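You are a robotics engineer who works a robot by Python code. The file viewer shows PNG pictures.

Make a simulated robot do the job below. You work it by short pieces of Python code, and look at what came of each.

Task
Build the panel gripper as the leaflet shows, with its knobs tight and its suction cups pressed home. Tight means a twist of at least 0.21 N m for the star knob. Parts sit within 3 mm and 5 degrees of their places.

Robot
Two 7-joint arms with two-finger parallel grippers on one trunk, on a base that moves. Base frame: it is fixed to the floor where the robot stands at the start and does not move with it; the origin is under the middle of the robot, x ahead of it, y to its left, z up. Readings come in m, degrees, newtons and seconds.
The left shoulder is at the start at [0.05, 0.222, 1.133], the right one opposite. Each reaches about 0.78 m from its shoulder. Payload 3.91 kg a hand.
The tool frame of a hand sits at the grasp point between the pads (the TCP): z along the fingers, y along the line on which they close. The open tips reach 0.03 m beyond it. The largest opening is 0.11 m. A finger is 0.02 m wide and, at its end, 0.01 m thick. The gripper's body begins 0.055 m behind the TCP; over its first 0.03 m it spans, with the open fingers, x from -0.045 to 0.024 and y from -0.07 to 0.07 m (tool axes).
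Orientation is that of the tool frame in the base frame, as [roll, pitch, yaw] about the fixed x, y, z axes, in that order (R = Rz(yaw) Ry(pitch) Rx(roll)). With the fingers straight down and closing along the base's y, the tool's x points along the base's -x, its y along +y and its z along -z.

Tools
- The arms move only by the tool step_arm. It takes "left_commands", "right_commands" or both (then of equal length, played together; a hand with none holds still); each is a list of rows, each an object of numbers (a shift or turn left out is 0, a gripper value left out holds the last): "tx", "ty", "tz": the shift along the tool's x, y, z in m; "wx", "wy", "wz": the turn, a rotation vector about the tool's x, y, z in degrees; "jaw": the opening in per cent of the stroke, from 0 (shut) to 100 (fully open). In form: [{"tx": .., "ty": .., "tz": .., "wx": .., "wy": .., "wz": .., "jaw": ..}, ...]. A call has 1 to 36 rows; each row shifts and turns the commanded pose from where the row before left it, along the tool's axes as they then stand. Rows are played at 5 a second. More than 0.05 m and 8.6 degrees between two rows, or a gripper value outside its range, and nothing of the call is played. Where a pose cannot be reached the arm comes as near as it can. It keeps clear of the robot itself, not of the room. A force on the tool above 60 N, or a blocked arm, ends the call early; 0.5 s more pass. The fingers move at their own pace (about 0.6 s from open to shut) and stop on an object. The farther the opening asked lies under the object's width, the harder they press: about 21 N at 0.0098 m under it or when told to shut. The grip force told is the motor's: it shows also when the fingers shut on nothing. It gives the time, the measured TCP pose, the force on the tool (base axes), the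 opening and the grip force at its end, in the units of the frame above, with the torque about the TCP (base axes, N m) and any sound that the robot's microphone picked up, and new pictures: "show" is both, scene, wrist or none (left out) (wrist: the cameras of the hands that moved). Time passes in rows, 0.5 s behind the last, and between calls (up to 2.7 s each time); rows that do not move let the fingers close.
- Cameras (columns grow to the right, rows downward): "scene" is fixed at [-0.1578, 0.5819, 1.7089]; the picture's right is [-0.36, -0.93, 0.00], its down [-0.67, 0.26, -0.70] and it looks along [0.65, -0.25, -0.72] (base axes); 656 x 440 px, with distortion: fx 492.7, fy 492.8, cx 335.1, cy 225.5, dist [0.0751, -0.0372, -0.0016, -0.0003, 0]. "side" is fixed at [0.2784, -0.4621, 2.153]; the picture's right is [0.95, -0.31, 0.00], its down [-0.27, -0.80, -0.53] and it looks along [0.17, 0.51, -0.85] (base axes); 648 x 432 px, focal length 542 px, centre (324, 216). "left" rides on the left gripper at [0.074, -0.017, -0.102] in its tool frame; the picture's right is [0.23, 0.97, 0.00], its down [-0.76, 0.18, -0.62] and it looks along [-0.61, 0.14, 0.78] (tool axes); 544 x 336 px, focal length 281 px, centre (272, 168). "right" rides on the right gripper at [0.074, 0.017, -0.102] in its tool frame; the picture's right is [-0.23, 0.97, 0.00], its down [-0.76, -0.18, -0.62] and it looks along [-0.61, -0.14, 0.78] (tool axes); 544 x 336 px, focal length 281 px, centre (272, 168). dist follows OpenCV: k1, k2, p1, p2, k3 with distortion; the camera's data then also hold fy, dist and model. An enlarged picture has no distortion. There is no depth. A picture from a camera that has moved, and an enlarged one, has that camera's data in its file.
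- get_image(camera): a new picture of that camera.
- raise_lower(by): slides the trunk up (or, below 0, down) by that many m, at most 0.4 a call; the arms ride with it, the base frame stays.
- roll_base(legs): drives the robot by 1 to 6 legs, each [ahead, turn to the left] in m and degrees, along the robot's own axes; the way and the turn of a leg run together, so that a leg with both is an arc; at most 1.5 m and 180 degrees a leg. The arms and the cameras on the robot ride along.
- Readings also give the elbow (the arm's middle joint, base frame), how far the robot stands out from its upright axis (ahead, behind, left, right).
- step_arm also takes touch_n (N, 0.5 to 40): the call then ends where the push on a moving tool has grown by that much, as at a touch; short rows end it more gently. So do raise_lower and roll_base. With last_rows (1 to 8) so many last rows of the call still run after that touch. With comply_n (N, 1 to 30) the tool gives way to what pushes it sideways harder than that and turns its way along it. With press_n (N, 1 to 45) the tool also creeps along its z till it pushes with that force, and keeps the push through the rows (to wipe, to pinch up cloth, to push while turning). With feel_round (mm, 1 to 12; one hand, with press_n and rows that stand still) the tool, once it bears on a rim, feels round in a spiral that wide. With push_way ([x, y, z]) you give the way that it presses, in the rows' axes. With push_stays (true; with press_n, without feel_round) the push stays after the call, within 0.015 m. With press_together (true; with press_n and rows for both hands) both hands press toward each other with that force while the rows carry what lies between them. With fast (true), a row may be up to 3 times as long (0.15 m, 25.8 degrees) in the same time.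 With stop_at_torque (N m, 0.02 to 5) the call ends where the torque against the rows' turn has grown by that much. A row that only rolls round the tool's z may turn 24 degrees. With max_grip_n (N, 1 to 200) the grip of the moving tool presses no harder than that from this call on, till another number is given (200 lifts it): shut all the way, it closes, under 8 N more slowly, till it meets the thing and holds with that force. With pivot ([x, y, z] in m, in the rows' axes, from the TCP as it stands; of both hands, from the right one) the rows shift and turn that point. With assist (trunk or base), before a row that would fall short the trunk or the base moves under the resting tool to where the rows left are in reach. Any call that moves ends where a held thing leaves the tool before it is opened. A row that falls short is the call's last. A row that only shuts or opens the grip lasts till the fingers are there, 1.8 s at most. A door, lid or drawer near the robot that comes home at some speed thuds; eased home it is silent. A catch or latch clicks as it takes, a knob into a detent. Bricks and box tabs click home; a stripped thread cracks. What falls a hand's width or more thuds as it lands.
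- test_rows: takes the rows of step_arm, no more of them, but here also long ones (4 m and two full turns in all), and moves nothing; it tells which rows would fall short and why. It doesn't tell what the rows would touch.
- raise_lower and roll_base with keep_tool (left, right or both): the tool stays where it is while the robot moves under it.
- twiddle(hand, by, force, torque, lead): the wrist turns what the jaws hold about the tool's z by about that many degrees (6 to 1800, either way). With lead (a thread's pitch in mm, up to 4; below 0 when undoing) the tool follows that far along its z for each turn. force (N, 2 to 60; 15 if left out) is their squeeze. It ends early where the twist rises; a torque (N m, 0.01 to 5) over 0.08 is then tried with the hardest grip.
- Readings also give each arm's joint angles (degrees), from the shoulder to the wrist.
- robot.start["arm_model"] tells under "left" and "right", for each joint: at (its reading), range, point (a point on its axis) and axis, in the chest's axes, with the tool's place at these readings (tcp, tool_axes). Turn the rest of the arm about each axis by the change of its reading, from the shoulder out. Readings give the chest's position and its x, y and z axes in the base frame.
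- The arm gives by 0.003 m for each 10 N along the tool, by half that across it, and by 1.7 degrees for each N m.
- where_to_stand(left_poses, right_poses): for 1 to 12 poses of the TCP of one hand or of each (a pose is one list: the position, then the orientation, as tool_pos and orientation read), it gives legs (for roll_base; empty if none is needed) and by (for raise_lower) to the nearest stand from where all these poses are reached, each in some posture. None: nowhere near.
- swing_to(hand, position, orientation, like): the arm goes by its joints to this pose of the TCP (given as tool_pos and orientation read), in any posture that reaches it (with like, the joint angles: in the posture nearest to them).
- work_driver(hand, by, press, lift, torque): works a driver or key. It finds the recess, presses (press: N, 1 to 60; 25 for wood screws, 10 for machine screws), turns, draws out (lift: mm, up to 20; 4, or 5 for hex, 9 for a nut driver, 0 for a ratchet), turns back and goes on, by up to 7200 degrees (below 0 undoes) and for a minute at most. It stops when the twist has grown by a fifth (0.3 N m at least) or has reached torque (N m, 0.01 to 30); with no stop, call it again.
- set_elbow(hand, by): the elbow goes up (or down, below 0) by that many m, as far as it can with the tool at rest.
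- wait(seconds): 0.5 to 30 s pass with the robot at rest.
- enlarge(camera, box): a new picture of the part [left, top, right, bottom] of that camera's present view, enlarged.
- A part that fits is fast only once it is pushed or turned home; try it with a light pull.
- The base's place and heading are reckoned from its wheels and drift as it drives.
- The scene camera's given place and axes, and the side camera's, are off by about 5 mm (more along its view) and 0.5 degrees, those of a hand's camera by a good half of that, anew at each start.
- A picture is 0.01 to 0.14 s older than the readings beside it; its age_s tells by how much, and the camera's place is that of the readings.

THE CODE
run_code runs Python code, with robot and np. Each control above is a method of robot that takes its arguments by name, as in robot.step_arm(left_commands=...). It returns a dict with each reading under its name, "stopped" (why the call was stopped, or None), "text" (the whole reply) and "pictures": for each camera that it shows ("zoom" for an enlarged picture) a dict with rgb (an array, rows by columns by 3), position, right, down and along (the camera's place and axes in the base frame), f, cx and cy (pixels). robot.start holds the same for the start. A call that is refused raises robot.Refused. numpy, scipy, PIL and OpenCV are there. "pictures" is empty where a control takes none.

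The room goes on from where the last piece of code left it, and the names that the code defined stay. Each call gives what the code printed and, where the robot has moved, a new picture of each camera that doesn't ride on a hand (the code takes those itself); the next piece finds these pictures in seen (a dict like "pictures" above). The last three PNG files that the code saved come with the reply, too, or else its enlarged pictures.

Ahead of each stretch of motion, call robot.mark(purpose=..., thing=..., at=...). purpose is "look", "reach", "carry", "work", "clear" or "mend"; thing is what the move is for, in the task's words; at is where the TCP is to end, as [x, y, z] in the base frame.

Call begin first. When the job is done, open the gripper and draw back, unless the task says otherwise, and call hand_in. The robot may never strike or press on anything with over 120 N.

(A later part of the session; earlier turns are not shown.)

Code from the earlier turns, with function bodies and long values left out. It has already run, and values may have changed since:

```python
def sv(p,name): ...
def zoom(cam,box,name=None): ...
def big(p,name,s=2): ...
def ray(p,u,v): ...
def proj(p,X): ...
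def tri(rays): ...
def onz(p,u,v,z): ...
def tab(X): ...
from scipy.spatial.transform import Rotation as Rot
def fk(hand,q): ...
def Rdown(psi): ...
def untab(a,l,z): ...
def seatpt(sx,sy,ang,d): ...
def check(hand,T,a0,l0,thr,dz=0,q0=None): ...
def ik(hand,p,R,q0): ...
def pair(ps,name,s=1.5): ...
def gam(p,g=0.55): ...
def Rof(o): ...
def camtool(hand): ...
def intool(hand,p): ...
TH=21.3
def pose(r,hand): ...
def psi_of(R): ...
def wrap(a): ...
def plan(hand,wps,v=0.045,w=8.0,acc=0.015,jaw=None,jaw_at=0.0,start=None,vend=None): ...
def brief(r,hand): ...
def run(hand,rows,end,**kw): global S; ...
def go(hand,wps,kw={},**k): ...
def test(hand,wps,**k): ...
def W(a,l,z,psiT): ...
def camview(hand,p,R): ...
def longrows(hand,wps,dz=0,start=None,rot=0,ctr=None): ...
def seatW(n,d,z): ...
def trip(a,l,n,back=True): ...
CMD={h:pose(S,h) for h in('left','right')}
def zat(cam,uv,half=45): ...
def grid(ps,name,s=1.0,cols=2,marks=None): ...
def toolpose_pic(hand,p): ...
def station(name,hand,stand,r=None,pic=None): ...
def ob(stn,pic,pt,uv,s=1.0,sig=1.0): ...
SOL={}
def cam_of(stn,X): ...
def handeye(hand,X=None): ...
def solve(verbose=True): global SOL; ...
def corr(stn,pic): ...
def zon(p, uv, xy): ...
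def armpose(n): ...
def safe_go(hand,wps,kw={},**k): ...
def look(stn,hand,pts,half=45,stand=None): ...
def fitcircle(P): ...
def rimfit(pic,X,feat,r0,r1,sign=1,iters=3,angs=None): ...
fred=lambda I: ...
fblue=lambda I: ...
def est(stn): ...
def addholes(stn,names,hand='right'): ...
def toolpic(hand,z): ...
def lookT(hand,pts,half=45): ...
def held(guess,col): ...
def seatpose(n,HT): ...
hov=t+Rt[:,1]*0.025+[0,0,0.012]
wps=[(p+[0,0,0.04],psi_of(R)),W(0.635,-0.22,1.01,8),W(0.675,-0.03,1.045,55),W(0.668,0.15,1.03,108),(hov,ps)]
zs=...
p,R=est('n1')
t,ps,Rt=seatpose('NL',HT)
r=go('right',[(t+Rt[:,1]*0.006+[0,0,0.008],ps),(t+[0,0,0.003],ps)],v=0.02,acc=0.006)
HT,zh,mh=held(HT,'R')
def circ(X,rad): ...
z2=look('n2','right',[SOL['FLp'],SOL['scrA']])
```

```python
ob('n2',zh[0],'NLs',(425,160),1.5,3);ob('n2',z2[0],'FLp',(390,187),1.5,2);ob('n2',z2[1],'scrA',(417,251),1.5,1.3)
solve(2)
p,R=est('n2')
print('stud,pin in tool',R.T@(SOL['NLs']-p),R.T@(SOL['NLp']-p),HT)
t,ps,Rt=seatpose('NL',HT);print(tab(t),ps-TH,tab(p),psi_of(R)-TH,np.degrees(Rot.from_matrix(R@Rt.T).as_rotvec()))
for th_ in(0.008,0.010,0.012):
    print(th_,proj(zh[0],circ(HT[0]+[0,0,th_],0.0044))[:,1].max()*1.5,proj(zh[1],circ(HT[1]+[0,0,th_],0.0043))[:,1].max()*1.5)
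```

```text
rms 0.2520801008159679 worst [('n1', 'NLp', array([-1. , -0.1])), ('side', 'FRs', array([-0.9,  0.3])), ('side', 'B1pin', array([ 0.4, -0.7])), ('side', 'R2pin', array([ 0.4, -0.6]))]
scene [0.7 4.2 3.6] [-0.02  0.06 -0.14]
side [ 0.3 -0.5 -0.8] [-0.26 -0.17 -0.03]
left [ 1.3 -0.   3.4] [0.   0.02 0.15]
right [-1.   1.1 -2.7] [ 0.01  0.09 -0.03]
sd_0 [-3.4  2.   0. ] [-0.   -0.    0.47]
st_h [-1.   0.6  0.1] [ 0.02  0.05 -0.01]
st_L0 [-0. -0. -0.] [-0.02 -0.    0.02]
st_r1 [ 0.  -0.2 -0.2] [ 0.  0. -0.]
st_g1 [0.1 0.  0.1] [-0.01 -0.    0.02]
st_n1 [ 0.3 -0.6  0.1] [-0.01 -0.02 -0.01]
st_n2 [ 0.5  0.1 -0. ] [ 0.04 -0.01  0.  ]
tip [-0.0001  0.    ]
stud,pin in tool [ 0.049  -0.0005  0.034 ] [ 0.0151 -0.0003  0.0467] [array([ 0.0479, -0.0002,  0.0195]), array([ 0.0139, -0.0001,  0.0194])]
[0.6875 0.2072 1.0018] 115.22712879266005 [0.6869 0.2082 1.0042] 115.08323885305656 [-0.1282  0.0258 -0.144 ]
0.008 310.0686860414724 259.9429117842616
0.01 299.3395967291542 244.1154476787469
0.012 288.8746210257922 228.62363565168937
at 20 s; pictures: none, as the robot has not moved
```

```python
CMD['right']=(p,R)
robot.mark(purpose='carry',thing='red arm',at=[float(x) for x in t-[0,0,0.022]])
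rows,end=plan('right',[(t+[0,0,0.0015],ps)],v=0.004,acc=0.004)
rows2,end=plan('right',[(t-[0,0,0.025],ps)],v=0.004,acc=0.003,start=end)
r=run('right',rows+rows2,end,touch_n=5)
big(station('n3','right','A',r),'a.png')
HT3,zh,mh=held(HT,'R')
z2=look('n3','right',[SOL['FLp'],SOL['scrA']])
grid(zh+z2,'b.png',1.5,marks=mh+[[proj(z,SOL[k])] for z,k in zip(z2,('FLp','scrA'))])
```

```text
t 22.5 stop stopped in row 9 (right hand): the force on the tool changed by as much as was asked; the commanded pose now lies on the row's line, as far along as the tool got | tab [0.6881 0.2065 0.9807] psiT 115.40 rp [-179.9, 0.2] | meas-cmd mm [ 0.8 -0.3  3.9] rot [0.21 0.08 0.17] 
   F [-0.5, 0.0, -0.2] T [-0.08, -0.01, -0.07] grip 0.0275 21.2 q [72.8, 66.4, -79.7, 111.8, 81.6, -87.1, -29.3] chest [0.1164, 0.2259, 1.2232]
   >> ["right joints allow a turn about the tool's z of: [200.0, -140.0]", "stopped in row 9 (right hand): the force on the tool changed by as much as was asked; the commanded pose now lies on the row's line, as far along as the tool got"]
 held [ 0.0476 -0.0011  0.0195] 10.23 0.213
 held [ 0.0139 -0.0002  0.0194] 8.53 0.051
 spacing 0.033701965216952054
at 23 s; pictures: scene, side, a.png, b.png
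```

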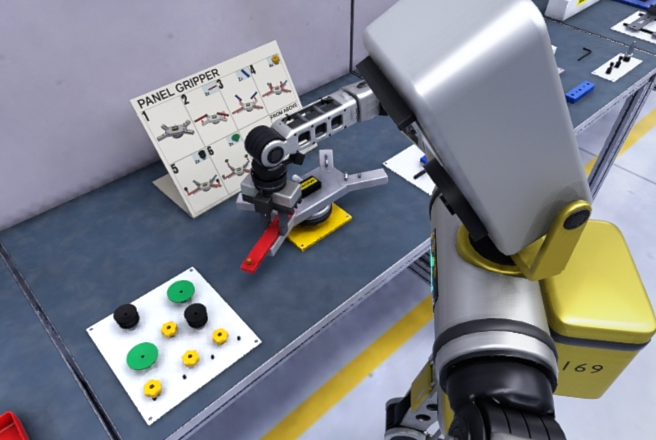

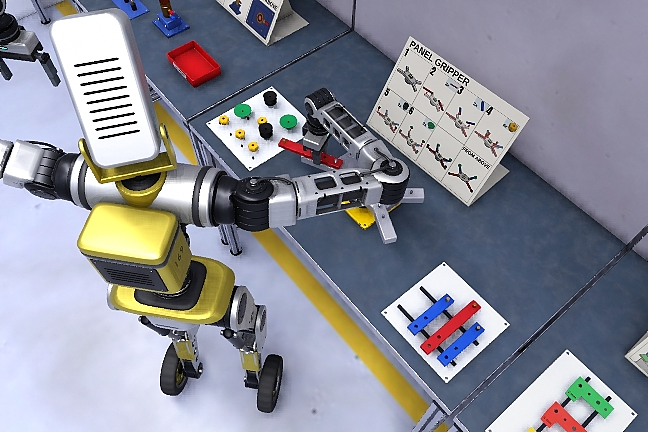

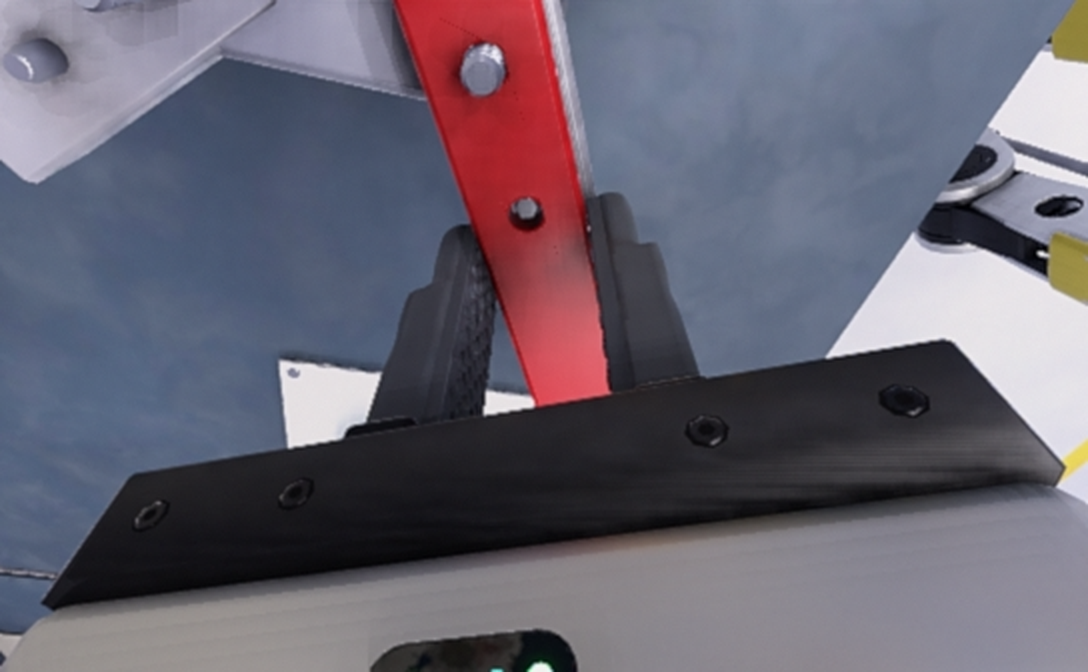

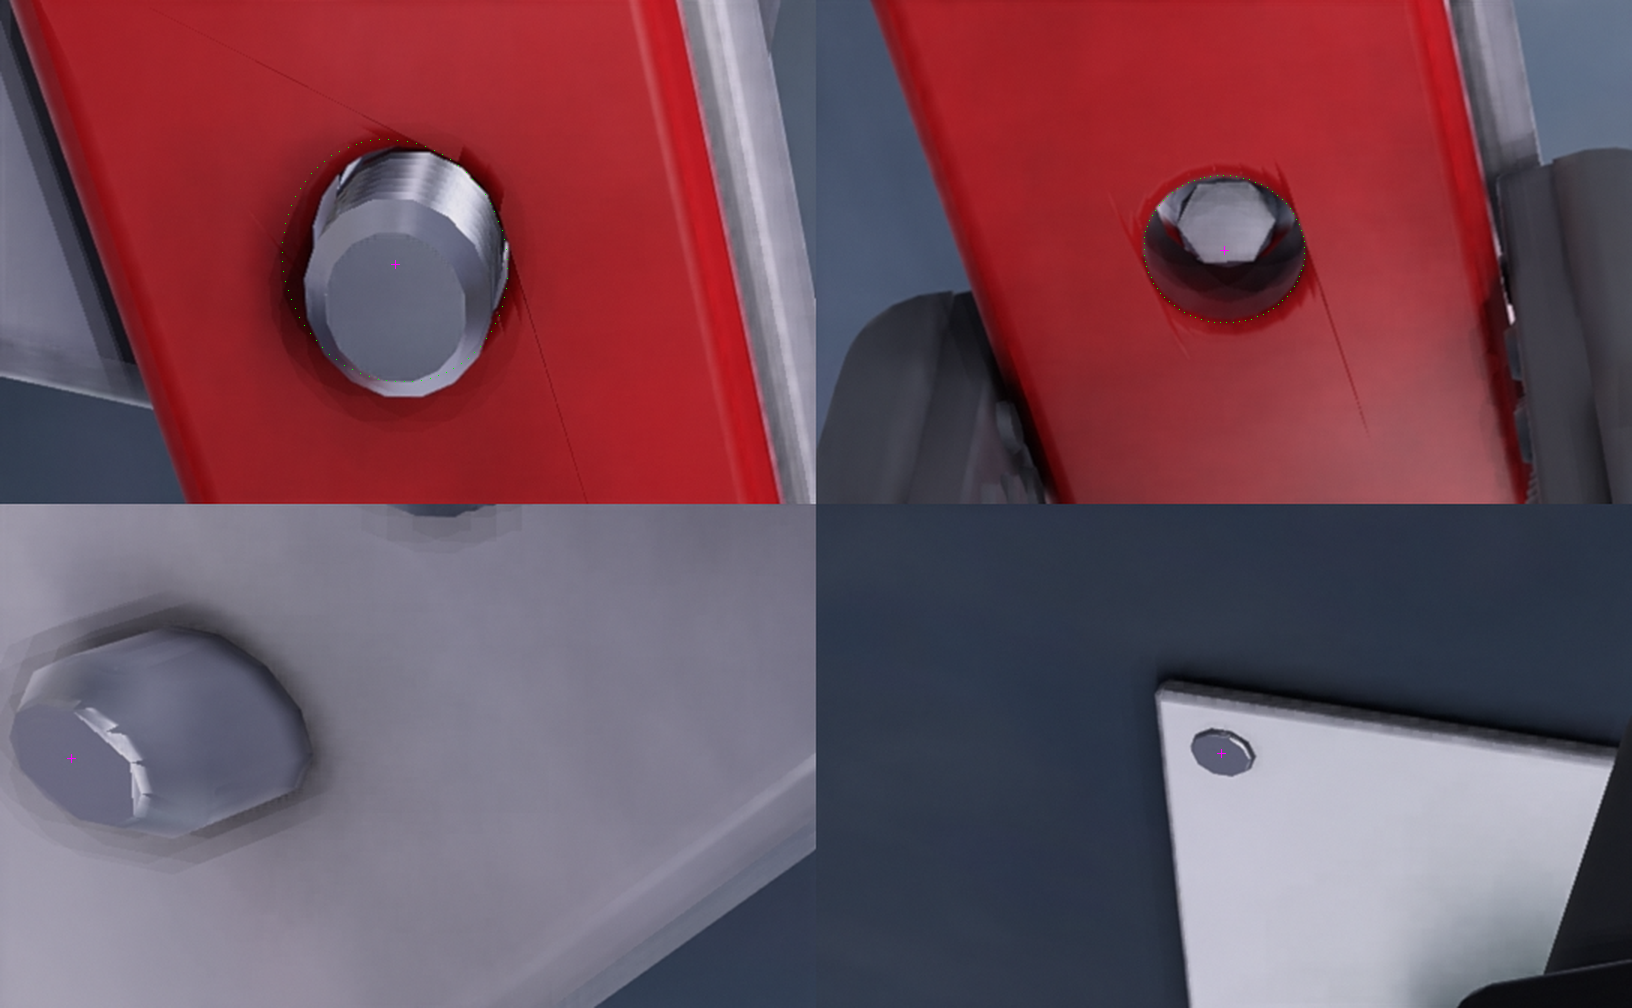

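```python
ob('n3',zh[0],'NLs',(396,306),1.5,2);ob('n3',zh[1],'NLp',(410,222),1.5,3);ob('n3',z2[0],'FLp',(72,258),1.5,2);ob('n3',z2[1],'scrA',(406,248),1.5,1.3)
solve(1)
p,R=est('n3');CMD['right']=(p,R);print(tab(p),'arm top',(p+R@HT[0])[2],'stud top',SOL['NLs'][2])
robot.mark(purpose='clear',thing='red arm',at=[float(x) for x in p+[0,0,0.04]])
rows,end=plan('right',[(p+[0,0,0.035],psi_of(R))],v=0.03,acc=0.012)
r=run('right',[{'jaw':33}]+rows,end)
h1,u,ps=armpose('R2');g=h1+0.048*u;g[2]=0.8925
robot.mark(purpose='reach',thing='red arm',at=[float(x) for x in g])
r=safe_go('right',[W(0.69,0.15,1.04,100),W(0.69,-0.05,1.045,52),W(0.645,-0.29,1.0,8),(g+[0,0,0.045],ps),(g+[0,0,0.02],ps)])
if r:
    big(station('r2','right','A',r),'a.png')
    addholes('r2',['B1h1','B1h2','R2h2','B2h1','B2h2']);solve(1)
    p,R=est('r2');print(tab(p),tab(g),psi_of(R)-ps)
big(zoom('side',[290,125,440,250]),'b.png')
```

```text
rms 0.25494216903117306 worst [('n1', 'NLp', array([-1. , -0.1])), ('side', 'FRs', array([-0.9,  0.3])), ('n1', 'NLs', array([ 0.7, -0. ])), ('side', 'B1pin', array([ 0.4, -0.7]))]
scene [0.7 4.  3.7] [-0.01  0.06 -0.13]
side [ 0.  -0.2 -0.8] [-0.27 -0.18 -0.03]
left [ 1.3 -0.   3.4] [0.   0.01 0.15]
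right [-1.   1.1 -2.7] [ 0.02  0.06 -0.03]
sd_0 [-3.4  2.   0. ] [-0.   -0.    0.47]
tip [-0.0001  0.    ]
[0.6873 0.2074 0.9799] arm top 0.9602102902973856 stud top 0.9704035966843649
t 24.0 stop None | tab [0.6879 0.206  1.0159] psiT 115.40 rp [179.8, 0.2] | meas-cmd mm [ 1.1 -1.1  1. ] rot [-0.01  0.28 -0.04] 
   F [-0.8, -0.3, 0.9] T [0.03, 0.03, -0.01] grip 0.0368 0.1 q [76.2, 66.6, -77.0, 112.5, 85.4, -92.4, -29.2] chest [0.1165, 0.2259, 1.2232]
   >> ["right joints allow a turn about the tool's z of: [200.0, -140.0]"]
t 28.2 stop None | tab [ 0.6172 -0.3589  0.9127] psiT 0.50 rp [-179.9, -0.4] | meas-cmd mm [-0.4 -0.2  0.2] rot [-0.24  0.33  0.24] 
   F [-0.3, 0.0, -0.6] T [-0.02, -0.04, 0.03] grip 0.0368 0.1 q [88.4, 135.4, -113.6, 79.2, 95.9, -66.3, -16.9] chest [0.1169, 0.2254, 1.2197]
   >> ["right joints allow a turn about the tool's z of: [190.0, -150.0]"]
rms 0.25288604556194416 worst [('n1', 'NLp', array([-1. , -0.1])), ('side', 'FRs', array([-0.9,  0.3])), ('n1', 'NLs', array([ 0.7, -0.1])), ('side', 'B1pin', array([ 0.4, -0.7]))]
scene [0.9 3.7 3.5] [-0.    0.06 -0.13]
side [-0.   0.2 -1.4] [-0.27 -0.18 -0.03]
left [ 1.3 -0.   3.4] [0.   0.02 0.15]
right [-1.   1.2 -2.7] [ 0.01  0.06 -0.01]
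sd_0 [-3.3  2.2 -0. ] [-0.   -0.    0.45]
tip [-0.0001  0.    ]
[ 0.6169 -0.3586  0.913 ] [ 0.6177 -0.3589  0.8925] 0.18343266081787846
at 28 s; pictures: scene, side, a.png, b.png
```

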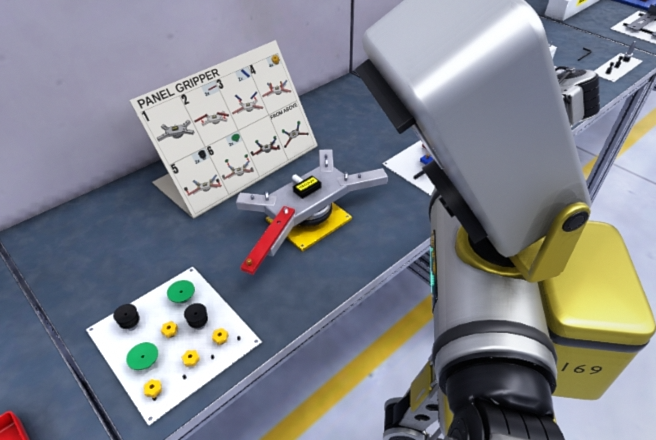

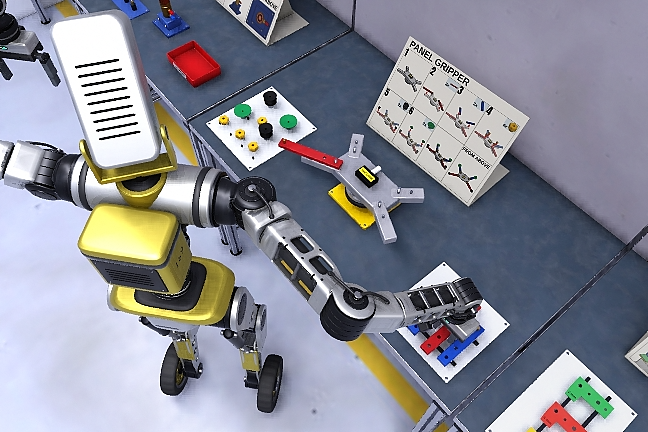

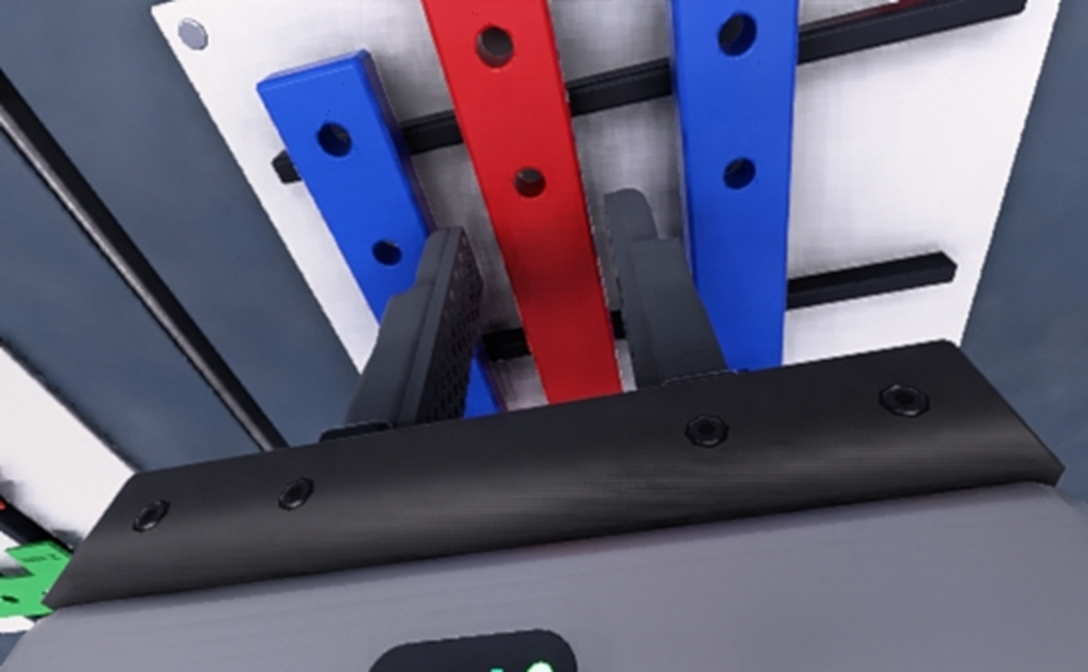

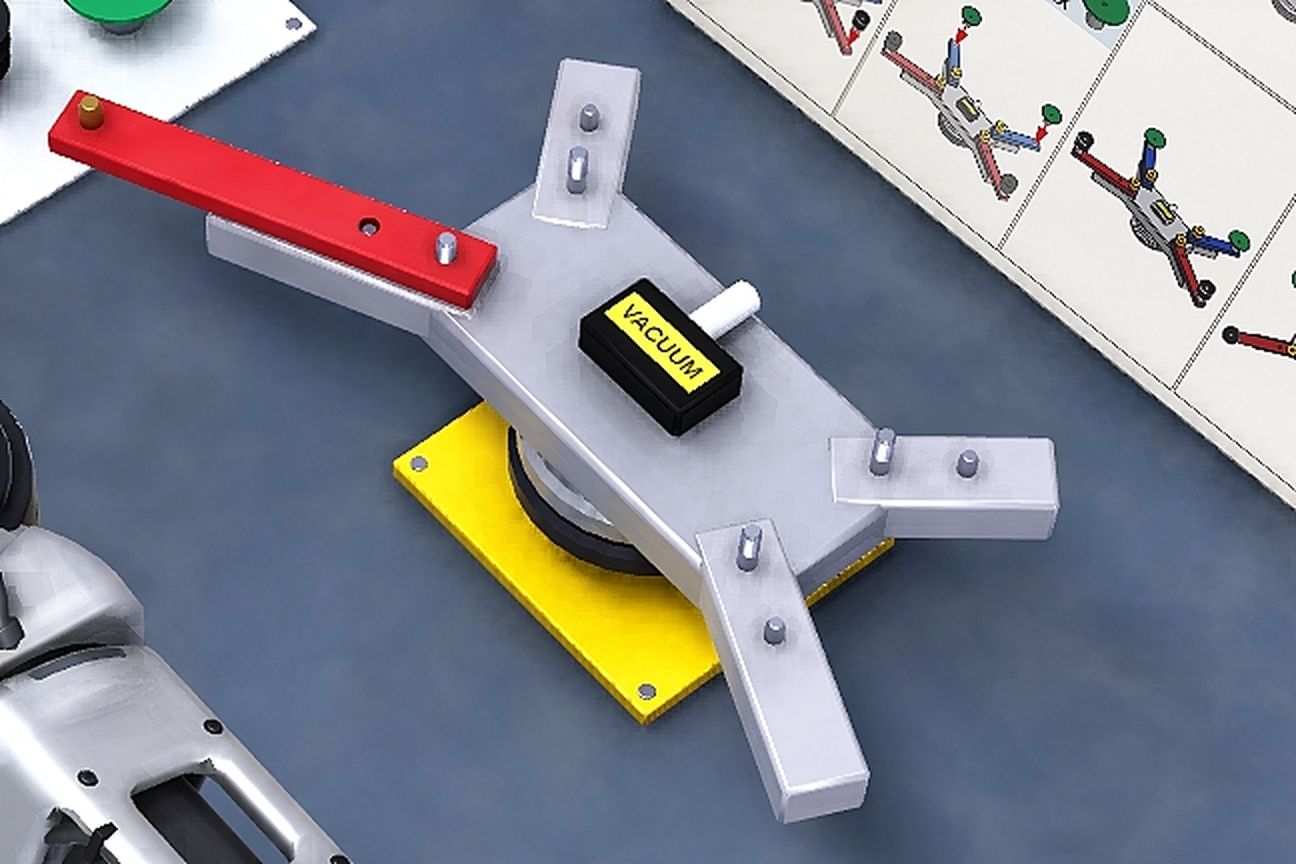

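```python
CMD['right']=(p,R)
h1,u,ps=armpose('R2');g=h1+0.048*u;g[2]=0.8925
rows,end=plan('right',[(g,ps)],v=0.02,acc=0.008)
r=run('right',rows+[{},{'jaw':0}],end)
station('g2','right','A',r);addholes('g2',['B1h1','B1h2','B2h1','B2h2']);solve(0)
p,R=est('g2');CMD['right']=(p,R);print(tab(p),np.degrees(Rot.from_matrix(R@Rdown(psi_of(R)).T).as_rotvec()))
HT,_,_=held([R.T@(SOL[k]-p) for k in('R2h1','R2h2')],'R')
assert 0.026<r['right_grip_width']<0.029
t,ps,Rt=seatpose('NR',HT);print(tab(t),ps-TH)
robot.mark(purpose='carry',thing='red arm',at=[float(x) for x in t-[0,0,0.022]])
wps=[(p+[0,0,0.04],psi_of(R)),W(0.635,-0.32,1.0,-22),W(0.68,-0.17,1.035,-85),(t+[0,0,0.022],ps),(t+[0,0,0.004],ps)]
r=safe_go('right',wps)
if r:
    big(station('n4','right','A',r),'a.png')
    HT,zh,mh=held(HT,'R')
    z2=look('n4','right',[SOL['FRp'],SOL['scr1']])
    mh[0].append(proj(zh[0],circ(HT[0]+[0,0,0.016],0.003)))
    grid(zh+z2,'b.png',1.5,marks=mh+[[proj(z,SOL[k])] for z,k in zip(z2,('FRp','scr1'))])
```

```text
t 29.6 stop None | tab [ 0.6175 -0.3597  0.8926] psiT 0.00 rp [-180.0, 0.3] | meas-cmd mm [ 0.5 -1.1  0.1] rot [ 0.11 -0.28 -0.23] 
   F [0.0, 0.5, 0.4] T [-0.01, -0.07, 0.03] grip 0.0275 20.6 q [91.2, 134.6, -117.5, 77.5, 95.4, -63.5, -17.1] chest [0.1169, 0.2254, 1.2197]
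   >> ["right joints allow a turn about the tool's z of: [190.0, -150.0]"]
[ 0.6168 -0.3587  0.8919] [ 0.0976 -0.2121  0.    ]
 held [ 0.048  -0.0001  0.0182] 8.82 0.012
 held [ 0.014  -0.0002  0.0183] 8.57 0.049
 spacing 0.034027578233538525
[ 0.6884 -0.0599  1.0007] -115.07617845328312
t 33.9 stop None | tab [ 0.6893 -0.0611  1.0055] psiT -114.90 rp [-179.9, -0.2] | meas-cmd mm [ 1.3 -0.8  0.8] rot [0.21 0.09 0.18] 
   F [-0.5, 0.0, -1.2] T [0.06, 0.02, 0.0] grip 0.0275 21.1 q [63.3, 116.3, -79.3, 119.4, 93.7, -72.6, 159.5] chest [0.1167, 0.2264, 1.2259]
   >> ["right joints allow a turn about the tool's z of: [10.0, -330.0]"]
 held [ 0.048  -0.0001  0.0182] 8.83 0.013
 held [ 0.014  -0.0002  0.0183] 8.53 0.051
 spacing 0.033995638947020554
at 34 s; pictures: scene, side, a.png, b.png
```

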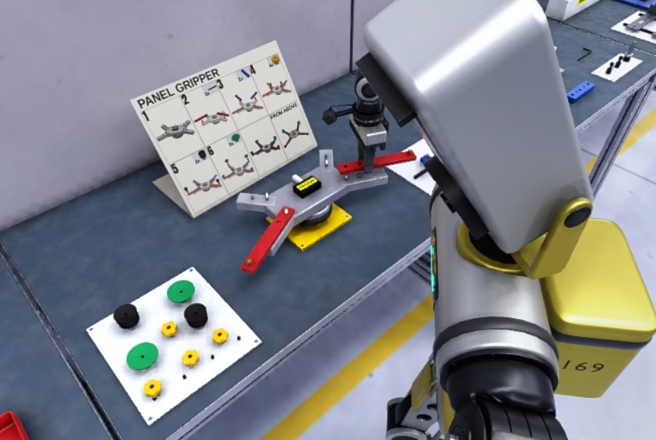

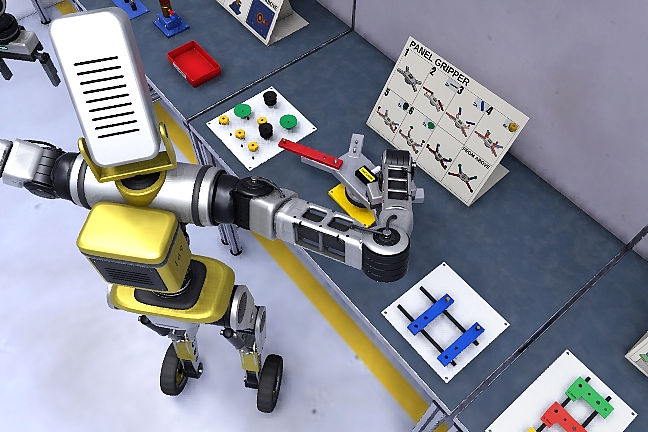

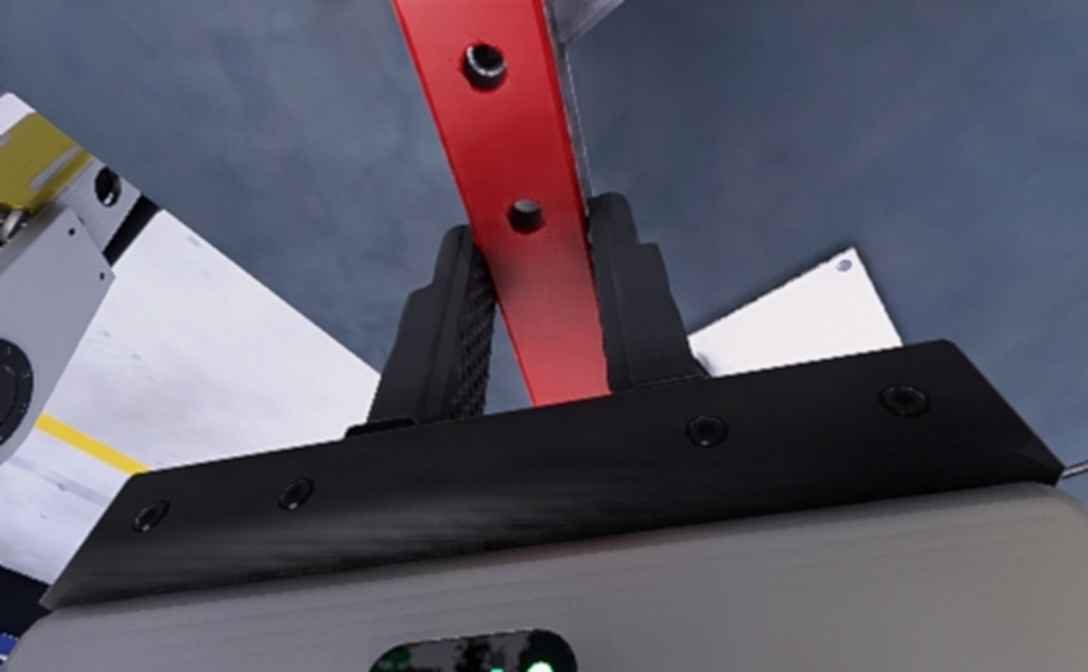

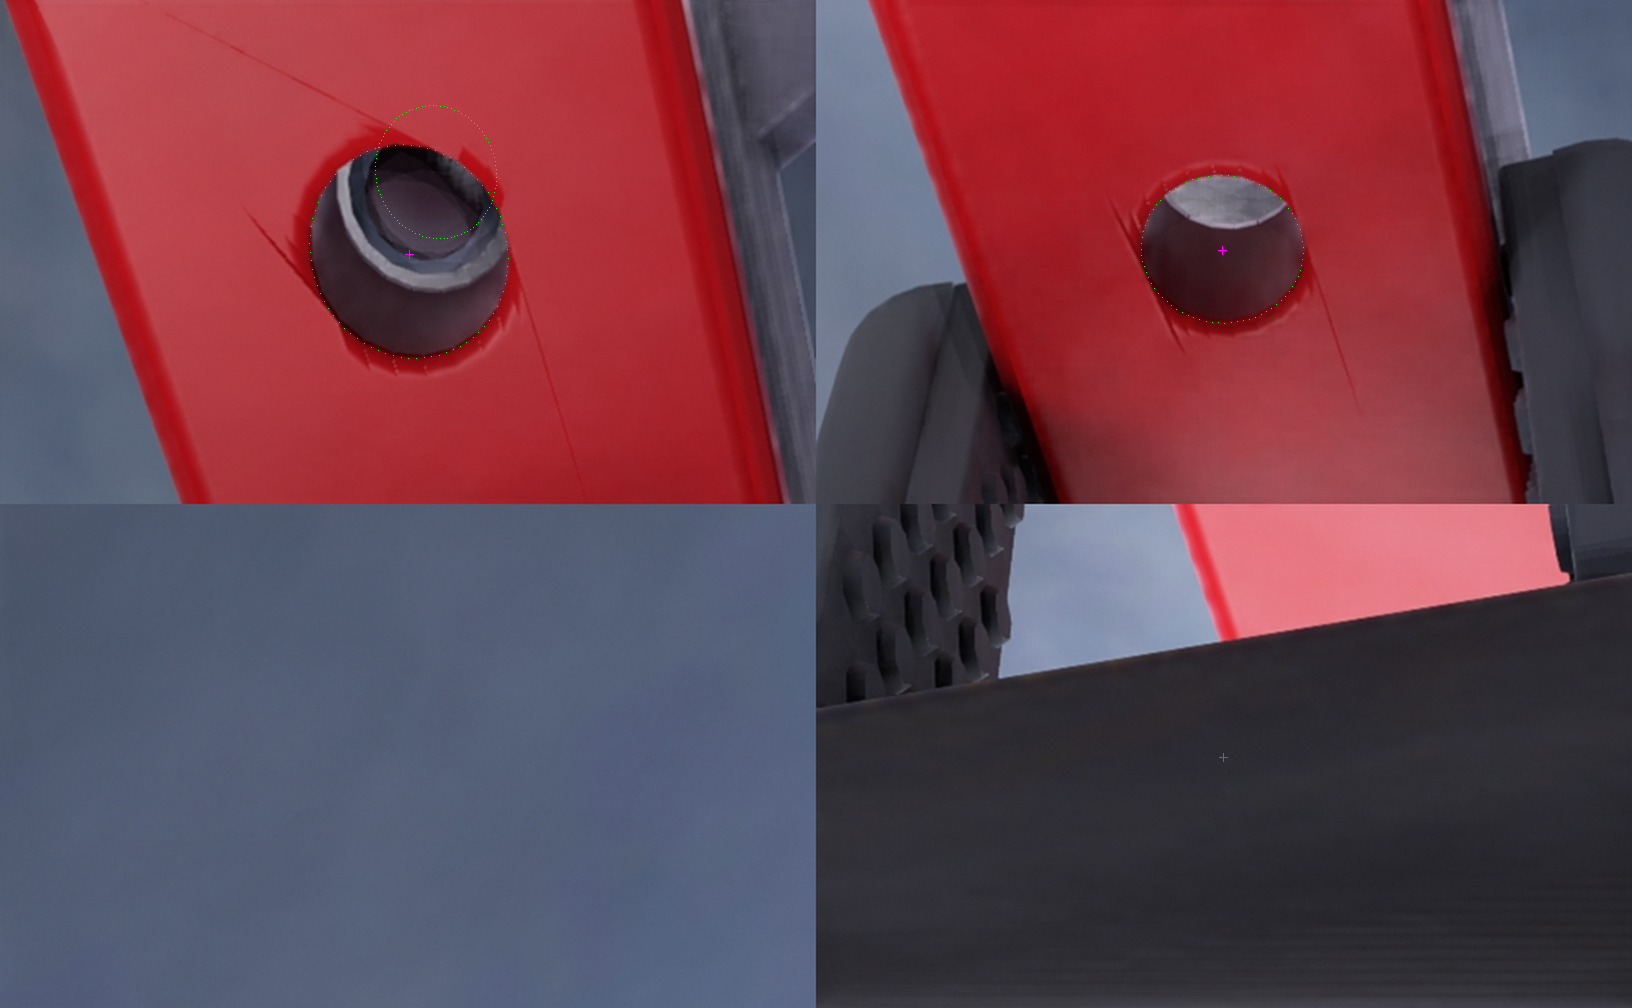

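```python
def screwfit(z,X):
    return rimfit(z,X,lambda I:I.mean(2),0.0015,0.006)
ob('n4',zh[0],'NRs',(427,190),1.5,3)
z=look('n4','right',[SOL['scr3']])[0];c,rad,e,ring=screwfit(z,SOL['scr3']);print(rad,e);ob('n4',z,'scr3',proj(z,c),1,2)
solve(1)
def seatdown(n,stn):
    p,R=est(stn);CMD['right']=(p,R)
    print('stud,pin in tool',R.T@(SOL[n+'s']-p),R.T@(SOL[n+'p']-p),HT)
    t,ps,Rt=seatpose(n,HT);print('corr mm',(t-p)*1000,ps-psi_of(R))
    assert np.linalg.norm((t-p)[:2])<0.003
    rows,end=plan('right',[(t+[0,0,0.0015],ps)],v=0.004,acc=0.004)
    rows2,end=plan('right',[(t-[0,0,0.025],ps)],v=0.004,acc=0.003,start=end)
    r=run('right',rows+rows2,end,touch_n=5)
    print('sunk mm',(t[2]-r['right_tool_pos'][2])*1000)
    return r
r=seatdown('NR','n4')
big(station('n5','right','A',r),'a.png')
zh=lookT('right',HT);grid(zh+[z],'b.png',1.5,marks=[[],[],[ring]])
```

```text
0.0038667359686981153 0.05903572188805718
rms 0.25020305652136837 worst [('n1', 'NLp', array([-1. , -0.1])), ('side', 'FRs', array([-0.9,  0.2])), ('n1', 'NLs', array([ 0.7, -0. ])), ('side', 'scrA', array([-0. ,  0.7]))]
scene [1.  3.9 3.8] [-0.01  0.08 -0.13]
side [ 0.2  0.2 -1.1] [-0.27 -0.17 -0.04]
left [ 1.3 -0.   3.4] [0.   0.03 0.15]
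right [-0.9  1.2 -2.8] [-0.    0.07  0.01]
sd_0 [-3.4  2.2  0. ] [-0.    0.    0.43]
tip [-0.0001  0.    ]
stud,pin in tool [ 0.0472 -0.001   0.0355] [ 0.0132 -0.0012  0.0481] [array([ 0.048 , -0.0001,  0.0182]), array([ 0.014 , -0.0002,  0.0183])]
corr mm [-1.1634 -0.565  -5.1463] -0.273015159539014
t 35.8 stop stopped in row 7 (right hand): the force on the tool changed by as much as was asked; the commanded pose now lies on the row's line, as far along as the tool got | tab [ 0.6887 -0.0615  0.9874] psiT -115.40 rp [179.9, 0.3] | meas-cmd mm [ 1.  -1.3 11.7] rot [-0.31 -0.08 -0.27] 
   F [-0.8, 0.1, -1.5] T [0.04, 0.05, 0.05] grip 0.0275 20.4 q [62.2, 115.6, -81.5, 119.4, 91.9, -69.8, 160.8] chest [0.1171, 0.227, 1.2214]
   >> ["right joints allow a turn about the tool's z of: [10.0, -330.0]", "stopped in row 7 (right hand): the force on the tool changed by as much as was asked; the commanded pose now lies on the row's line, as far along as the tool got"]
sunk mm 13.305245541402666
at 36 s; pictures: scene, side, a.png, b.png
```

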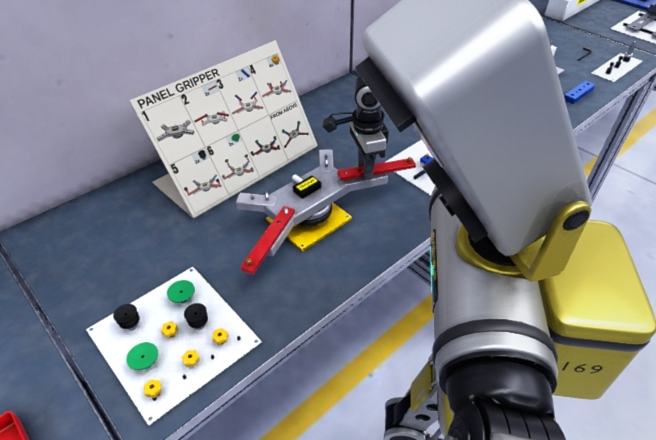

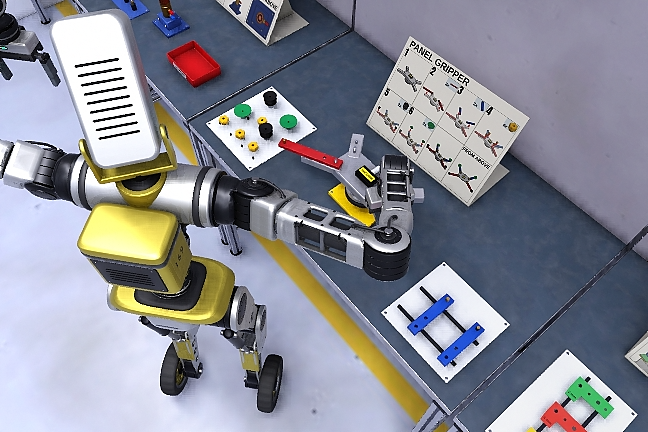

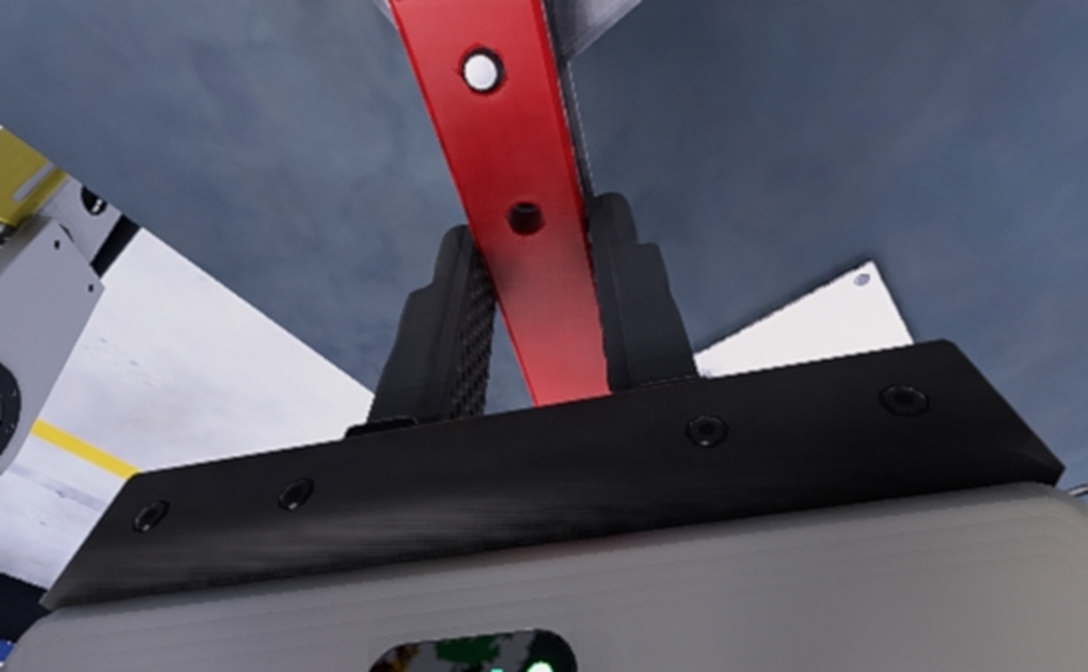

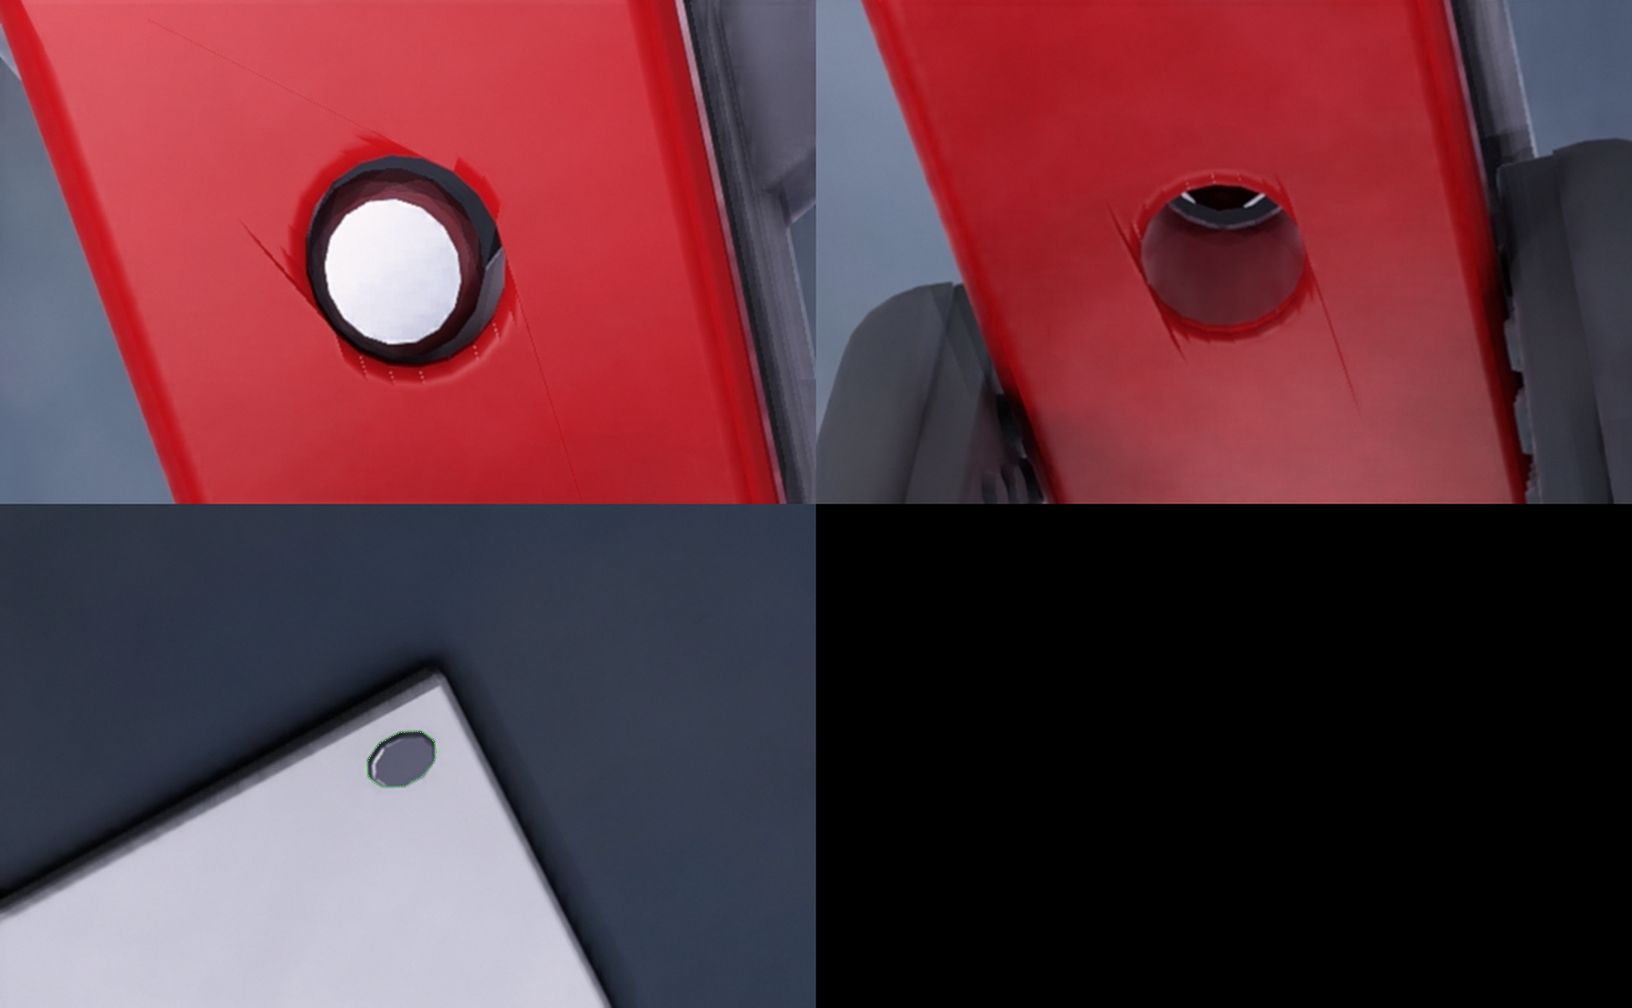

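```python
ob('n5',zh[0],'NRs',(393,271),1.5,2)
z=look('n5','right',[SOL['scr3']])[0];c,rad,e,ring=screwfit(z,SOL['scr3']);ob('n5',z,'scr3',proj(z,c),1,2)
solve(0);p,R=est('n5');print('stud,pin in tool',R.T@(SOL['NRs']-p),R.T@(SOL['NRp']-p))
rows=[dict(tx=-0.0002,ty=-0.0006,tz=0.0005)]+[dict(tz=0.0025)]*5
r=run('right',rows,None,touch_n=7)
print('sunk mm',(t[2]-r['right_tool_pos'][2])*1000)
big(station('n6','right','A',r),'a.png')
zh=lookT('right',HT);grid(zh,'b.png',1.5)
```

```text
stud,pin in tool [ 0.0479 -0.0007  0.0159] [ 0.014  -0.0007  0.0289]
t 37.6 stop stopped in row 6 (right hand): the force on the tool changed by as much as was asked; the commanded pose now lies on the row's line, as far along as the tool got | tab [ 0.6872 -0.0635  0.9808] psiT -115.40 rp [179.8, 0.2] | meas-cmd mm [-0.7 -2.4 -6.6] rot [ 0.09 -0.11  0.  ] 
   F [0.5, -0.2, 0.8] T [0.07, 0.02, -0.02] grip 0.0275 20.1 q [61.6, 115.3, -82.5, 119.3, 91.3, -68.3, 161.1] chest [0.1169, 0.227, 1.2213]
   >> ["right joints allow a turn about the tool's z of: [10.0, -330.0]", "stopped in row 6 (right hand): the force on the tool changed by as much as was asked; the commanded pose now lies on the row's line, as far along as the tool got"]
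sunk mm 19.853724043050637
at 38 s; pictures: scene, side, a.png, b.png
```

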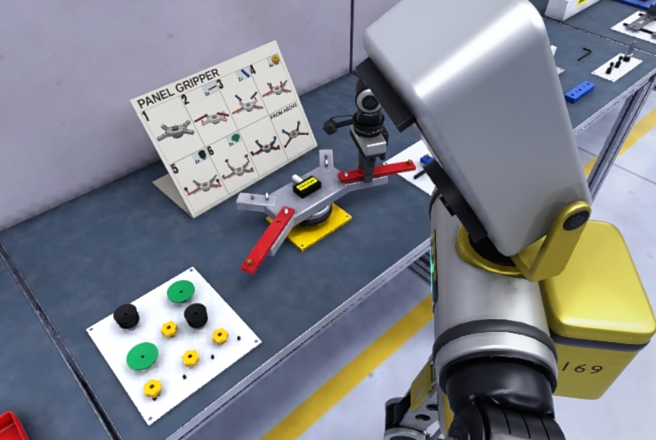

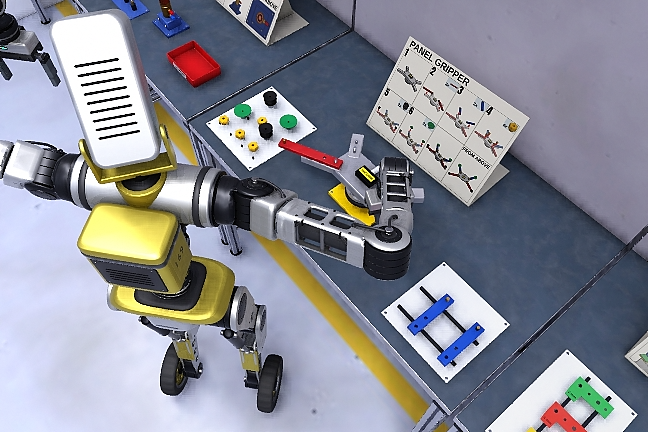

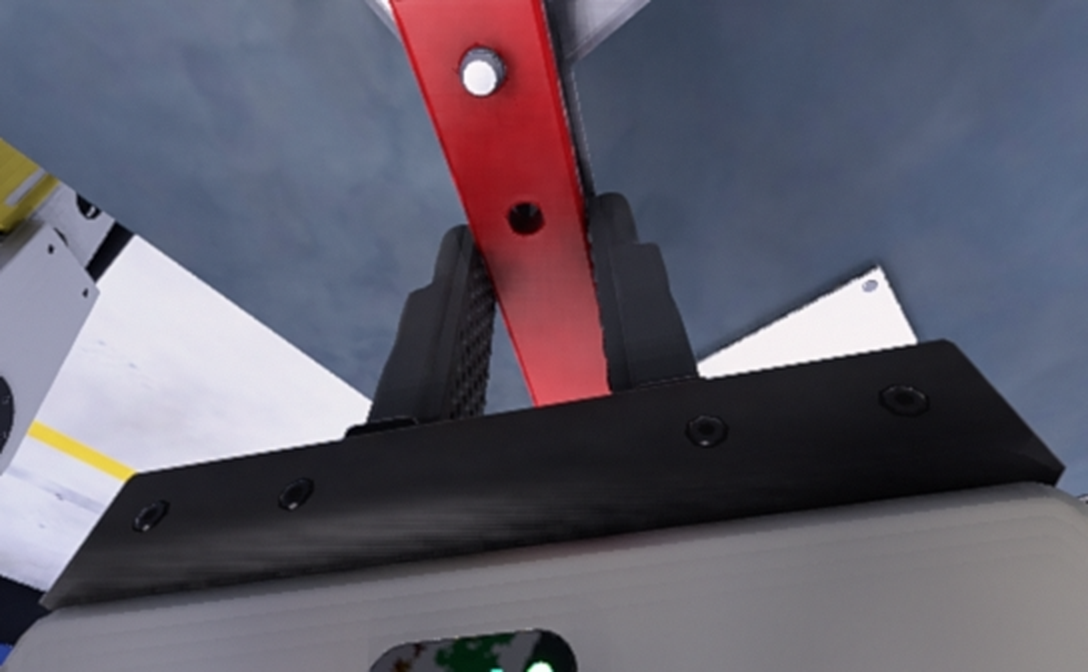

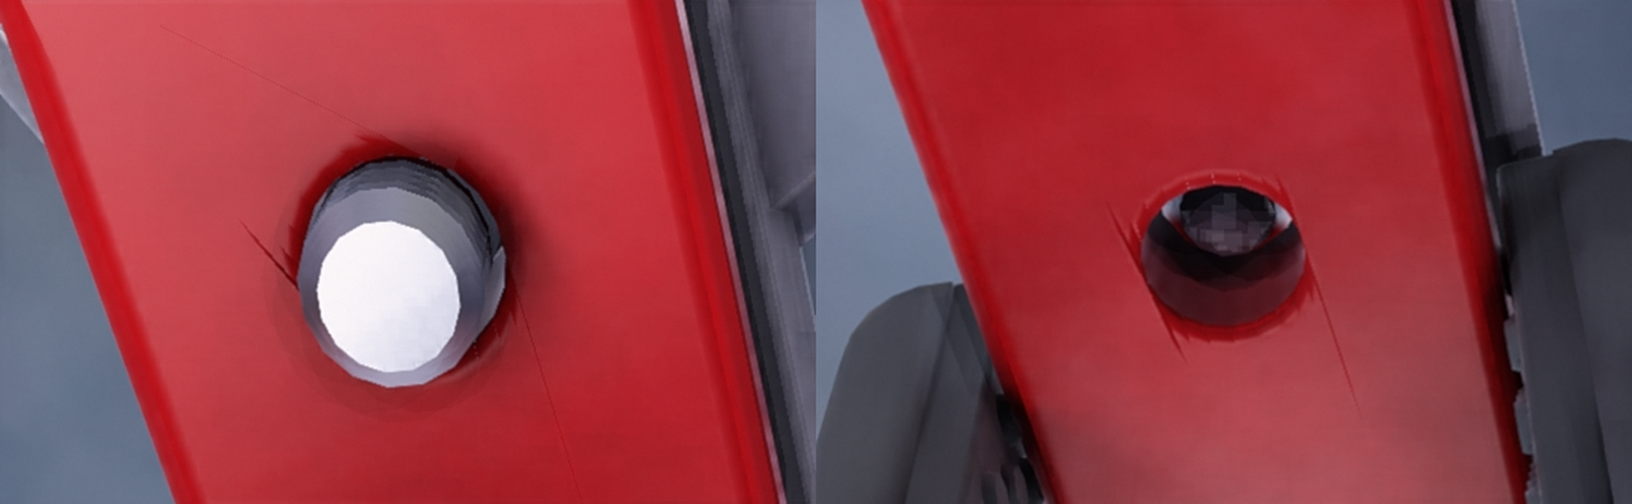

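```python
ob('n6',zh[0],'NRs',(388,296),1.5,2)
z=look('n6','right',[SOL['scr3']])[0];c,rad,e,ring=screwfit(z,SOL['scr3']);ob('n6',z,'scr3',proj(z,c),1,2)
solve(0);p,R=est('n6');CMD['right']=(p,R);print(tab(p))
robot.mark(purpose='clear',thing='red arm',at=[float(x) for x in p+[0,0,0.035]])
rows,end=plan('right',[(p+[0,0,0.035],psi_of(R))],v=0.03,acc=0.012)
r=run('right',[{'jaw':33},{}]+rows,end)
big(station('n7','right','A',r),'a.png')
zs=look('n7','right',[SOL['NRs'],SOL['NRp']])
zz=zoom('scene',[320,140,420,207])
grid(zs,'b.png',1.5,marks=[[proj(zs[0],SOL['NRs'])],[proj(zs[1],SOL['NRp']),proj(zs[1],circ(np.r_[SOL['NRp'][:2],0.9602],0.0043))]]);big(zz,'c.png')
```

```text
[ 0.6875 -0.0608  0.98  ]
t 39.3 stop None | tab [ 0.6869 -0.0597  1.0145] psiT -115.30 rp [-179.8, 0.0] | meas-cmd mm [-0.9  0.8 -0.5] rot [0.01 0.2  0.06] 
   F [0.4, 0.5, -0.3] T [-0.01, -0.01, 0.01] grip 0.0367 0.1 q [62.7, 117.4, -76.7, 120.0, 95.5, -74.4, 159.8] chest [0.1171, 0.2271, 1.2214]
   >> ["right joints allow a turn about the tool's z of: [10.0, -330.0]"]
at 39 s; pictures: scene, side, a.png, b.png, c.png
```

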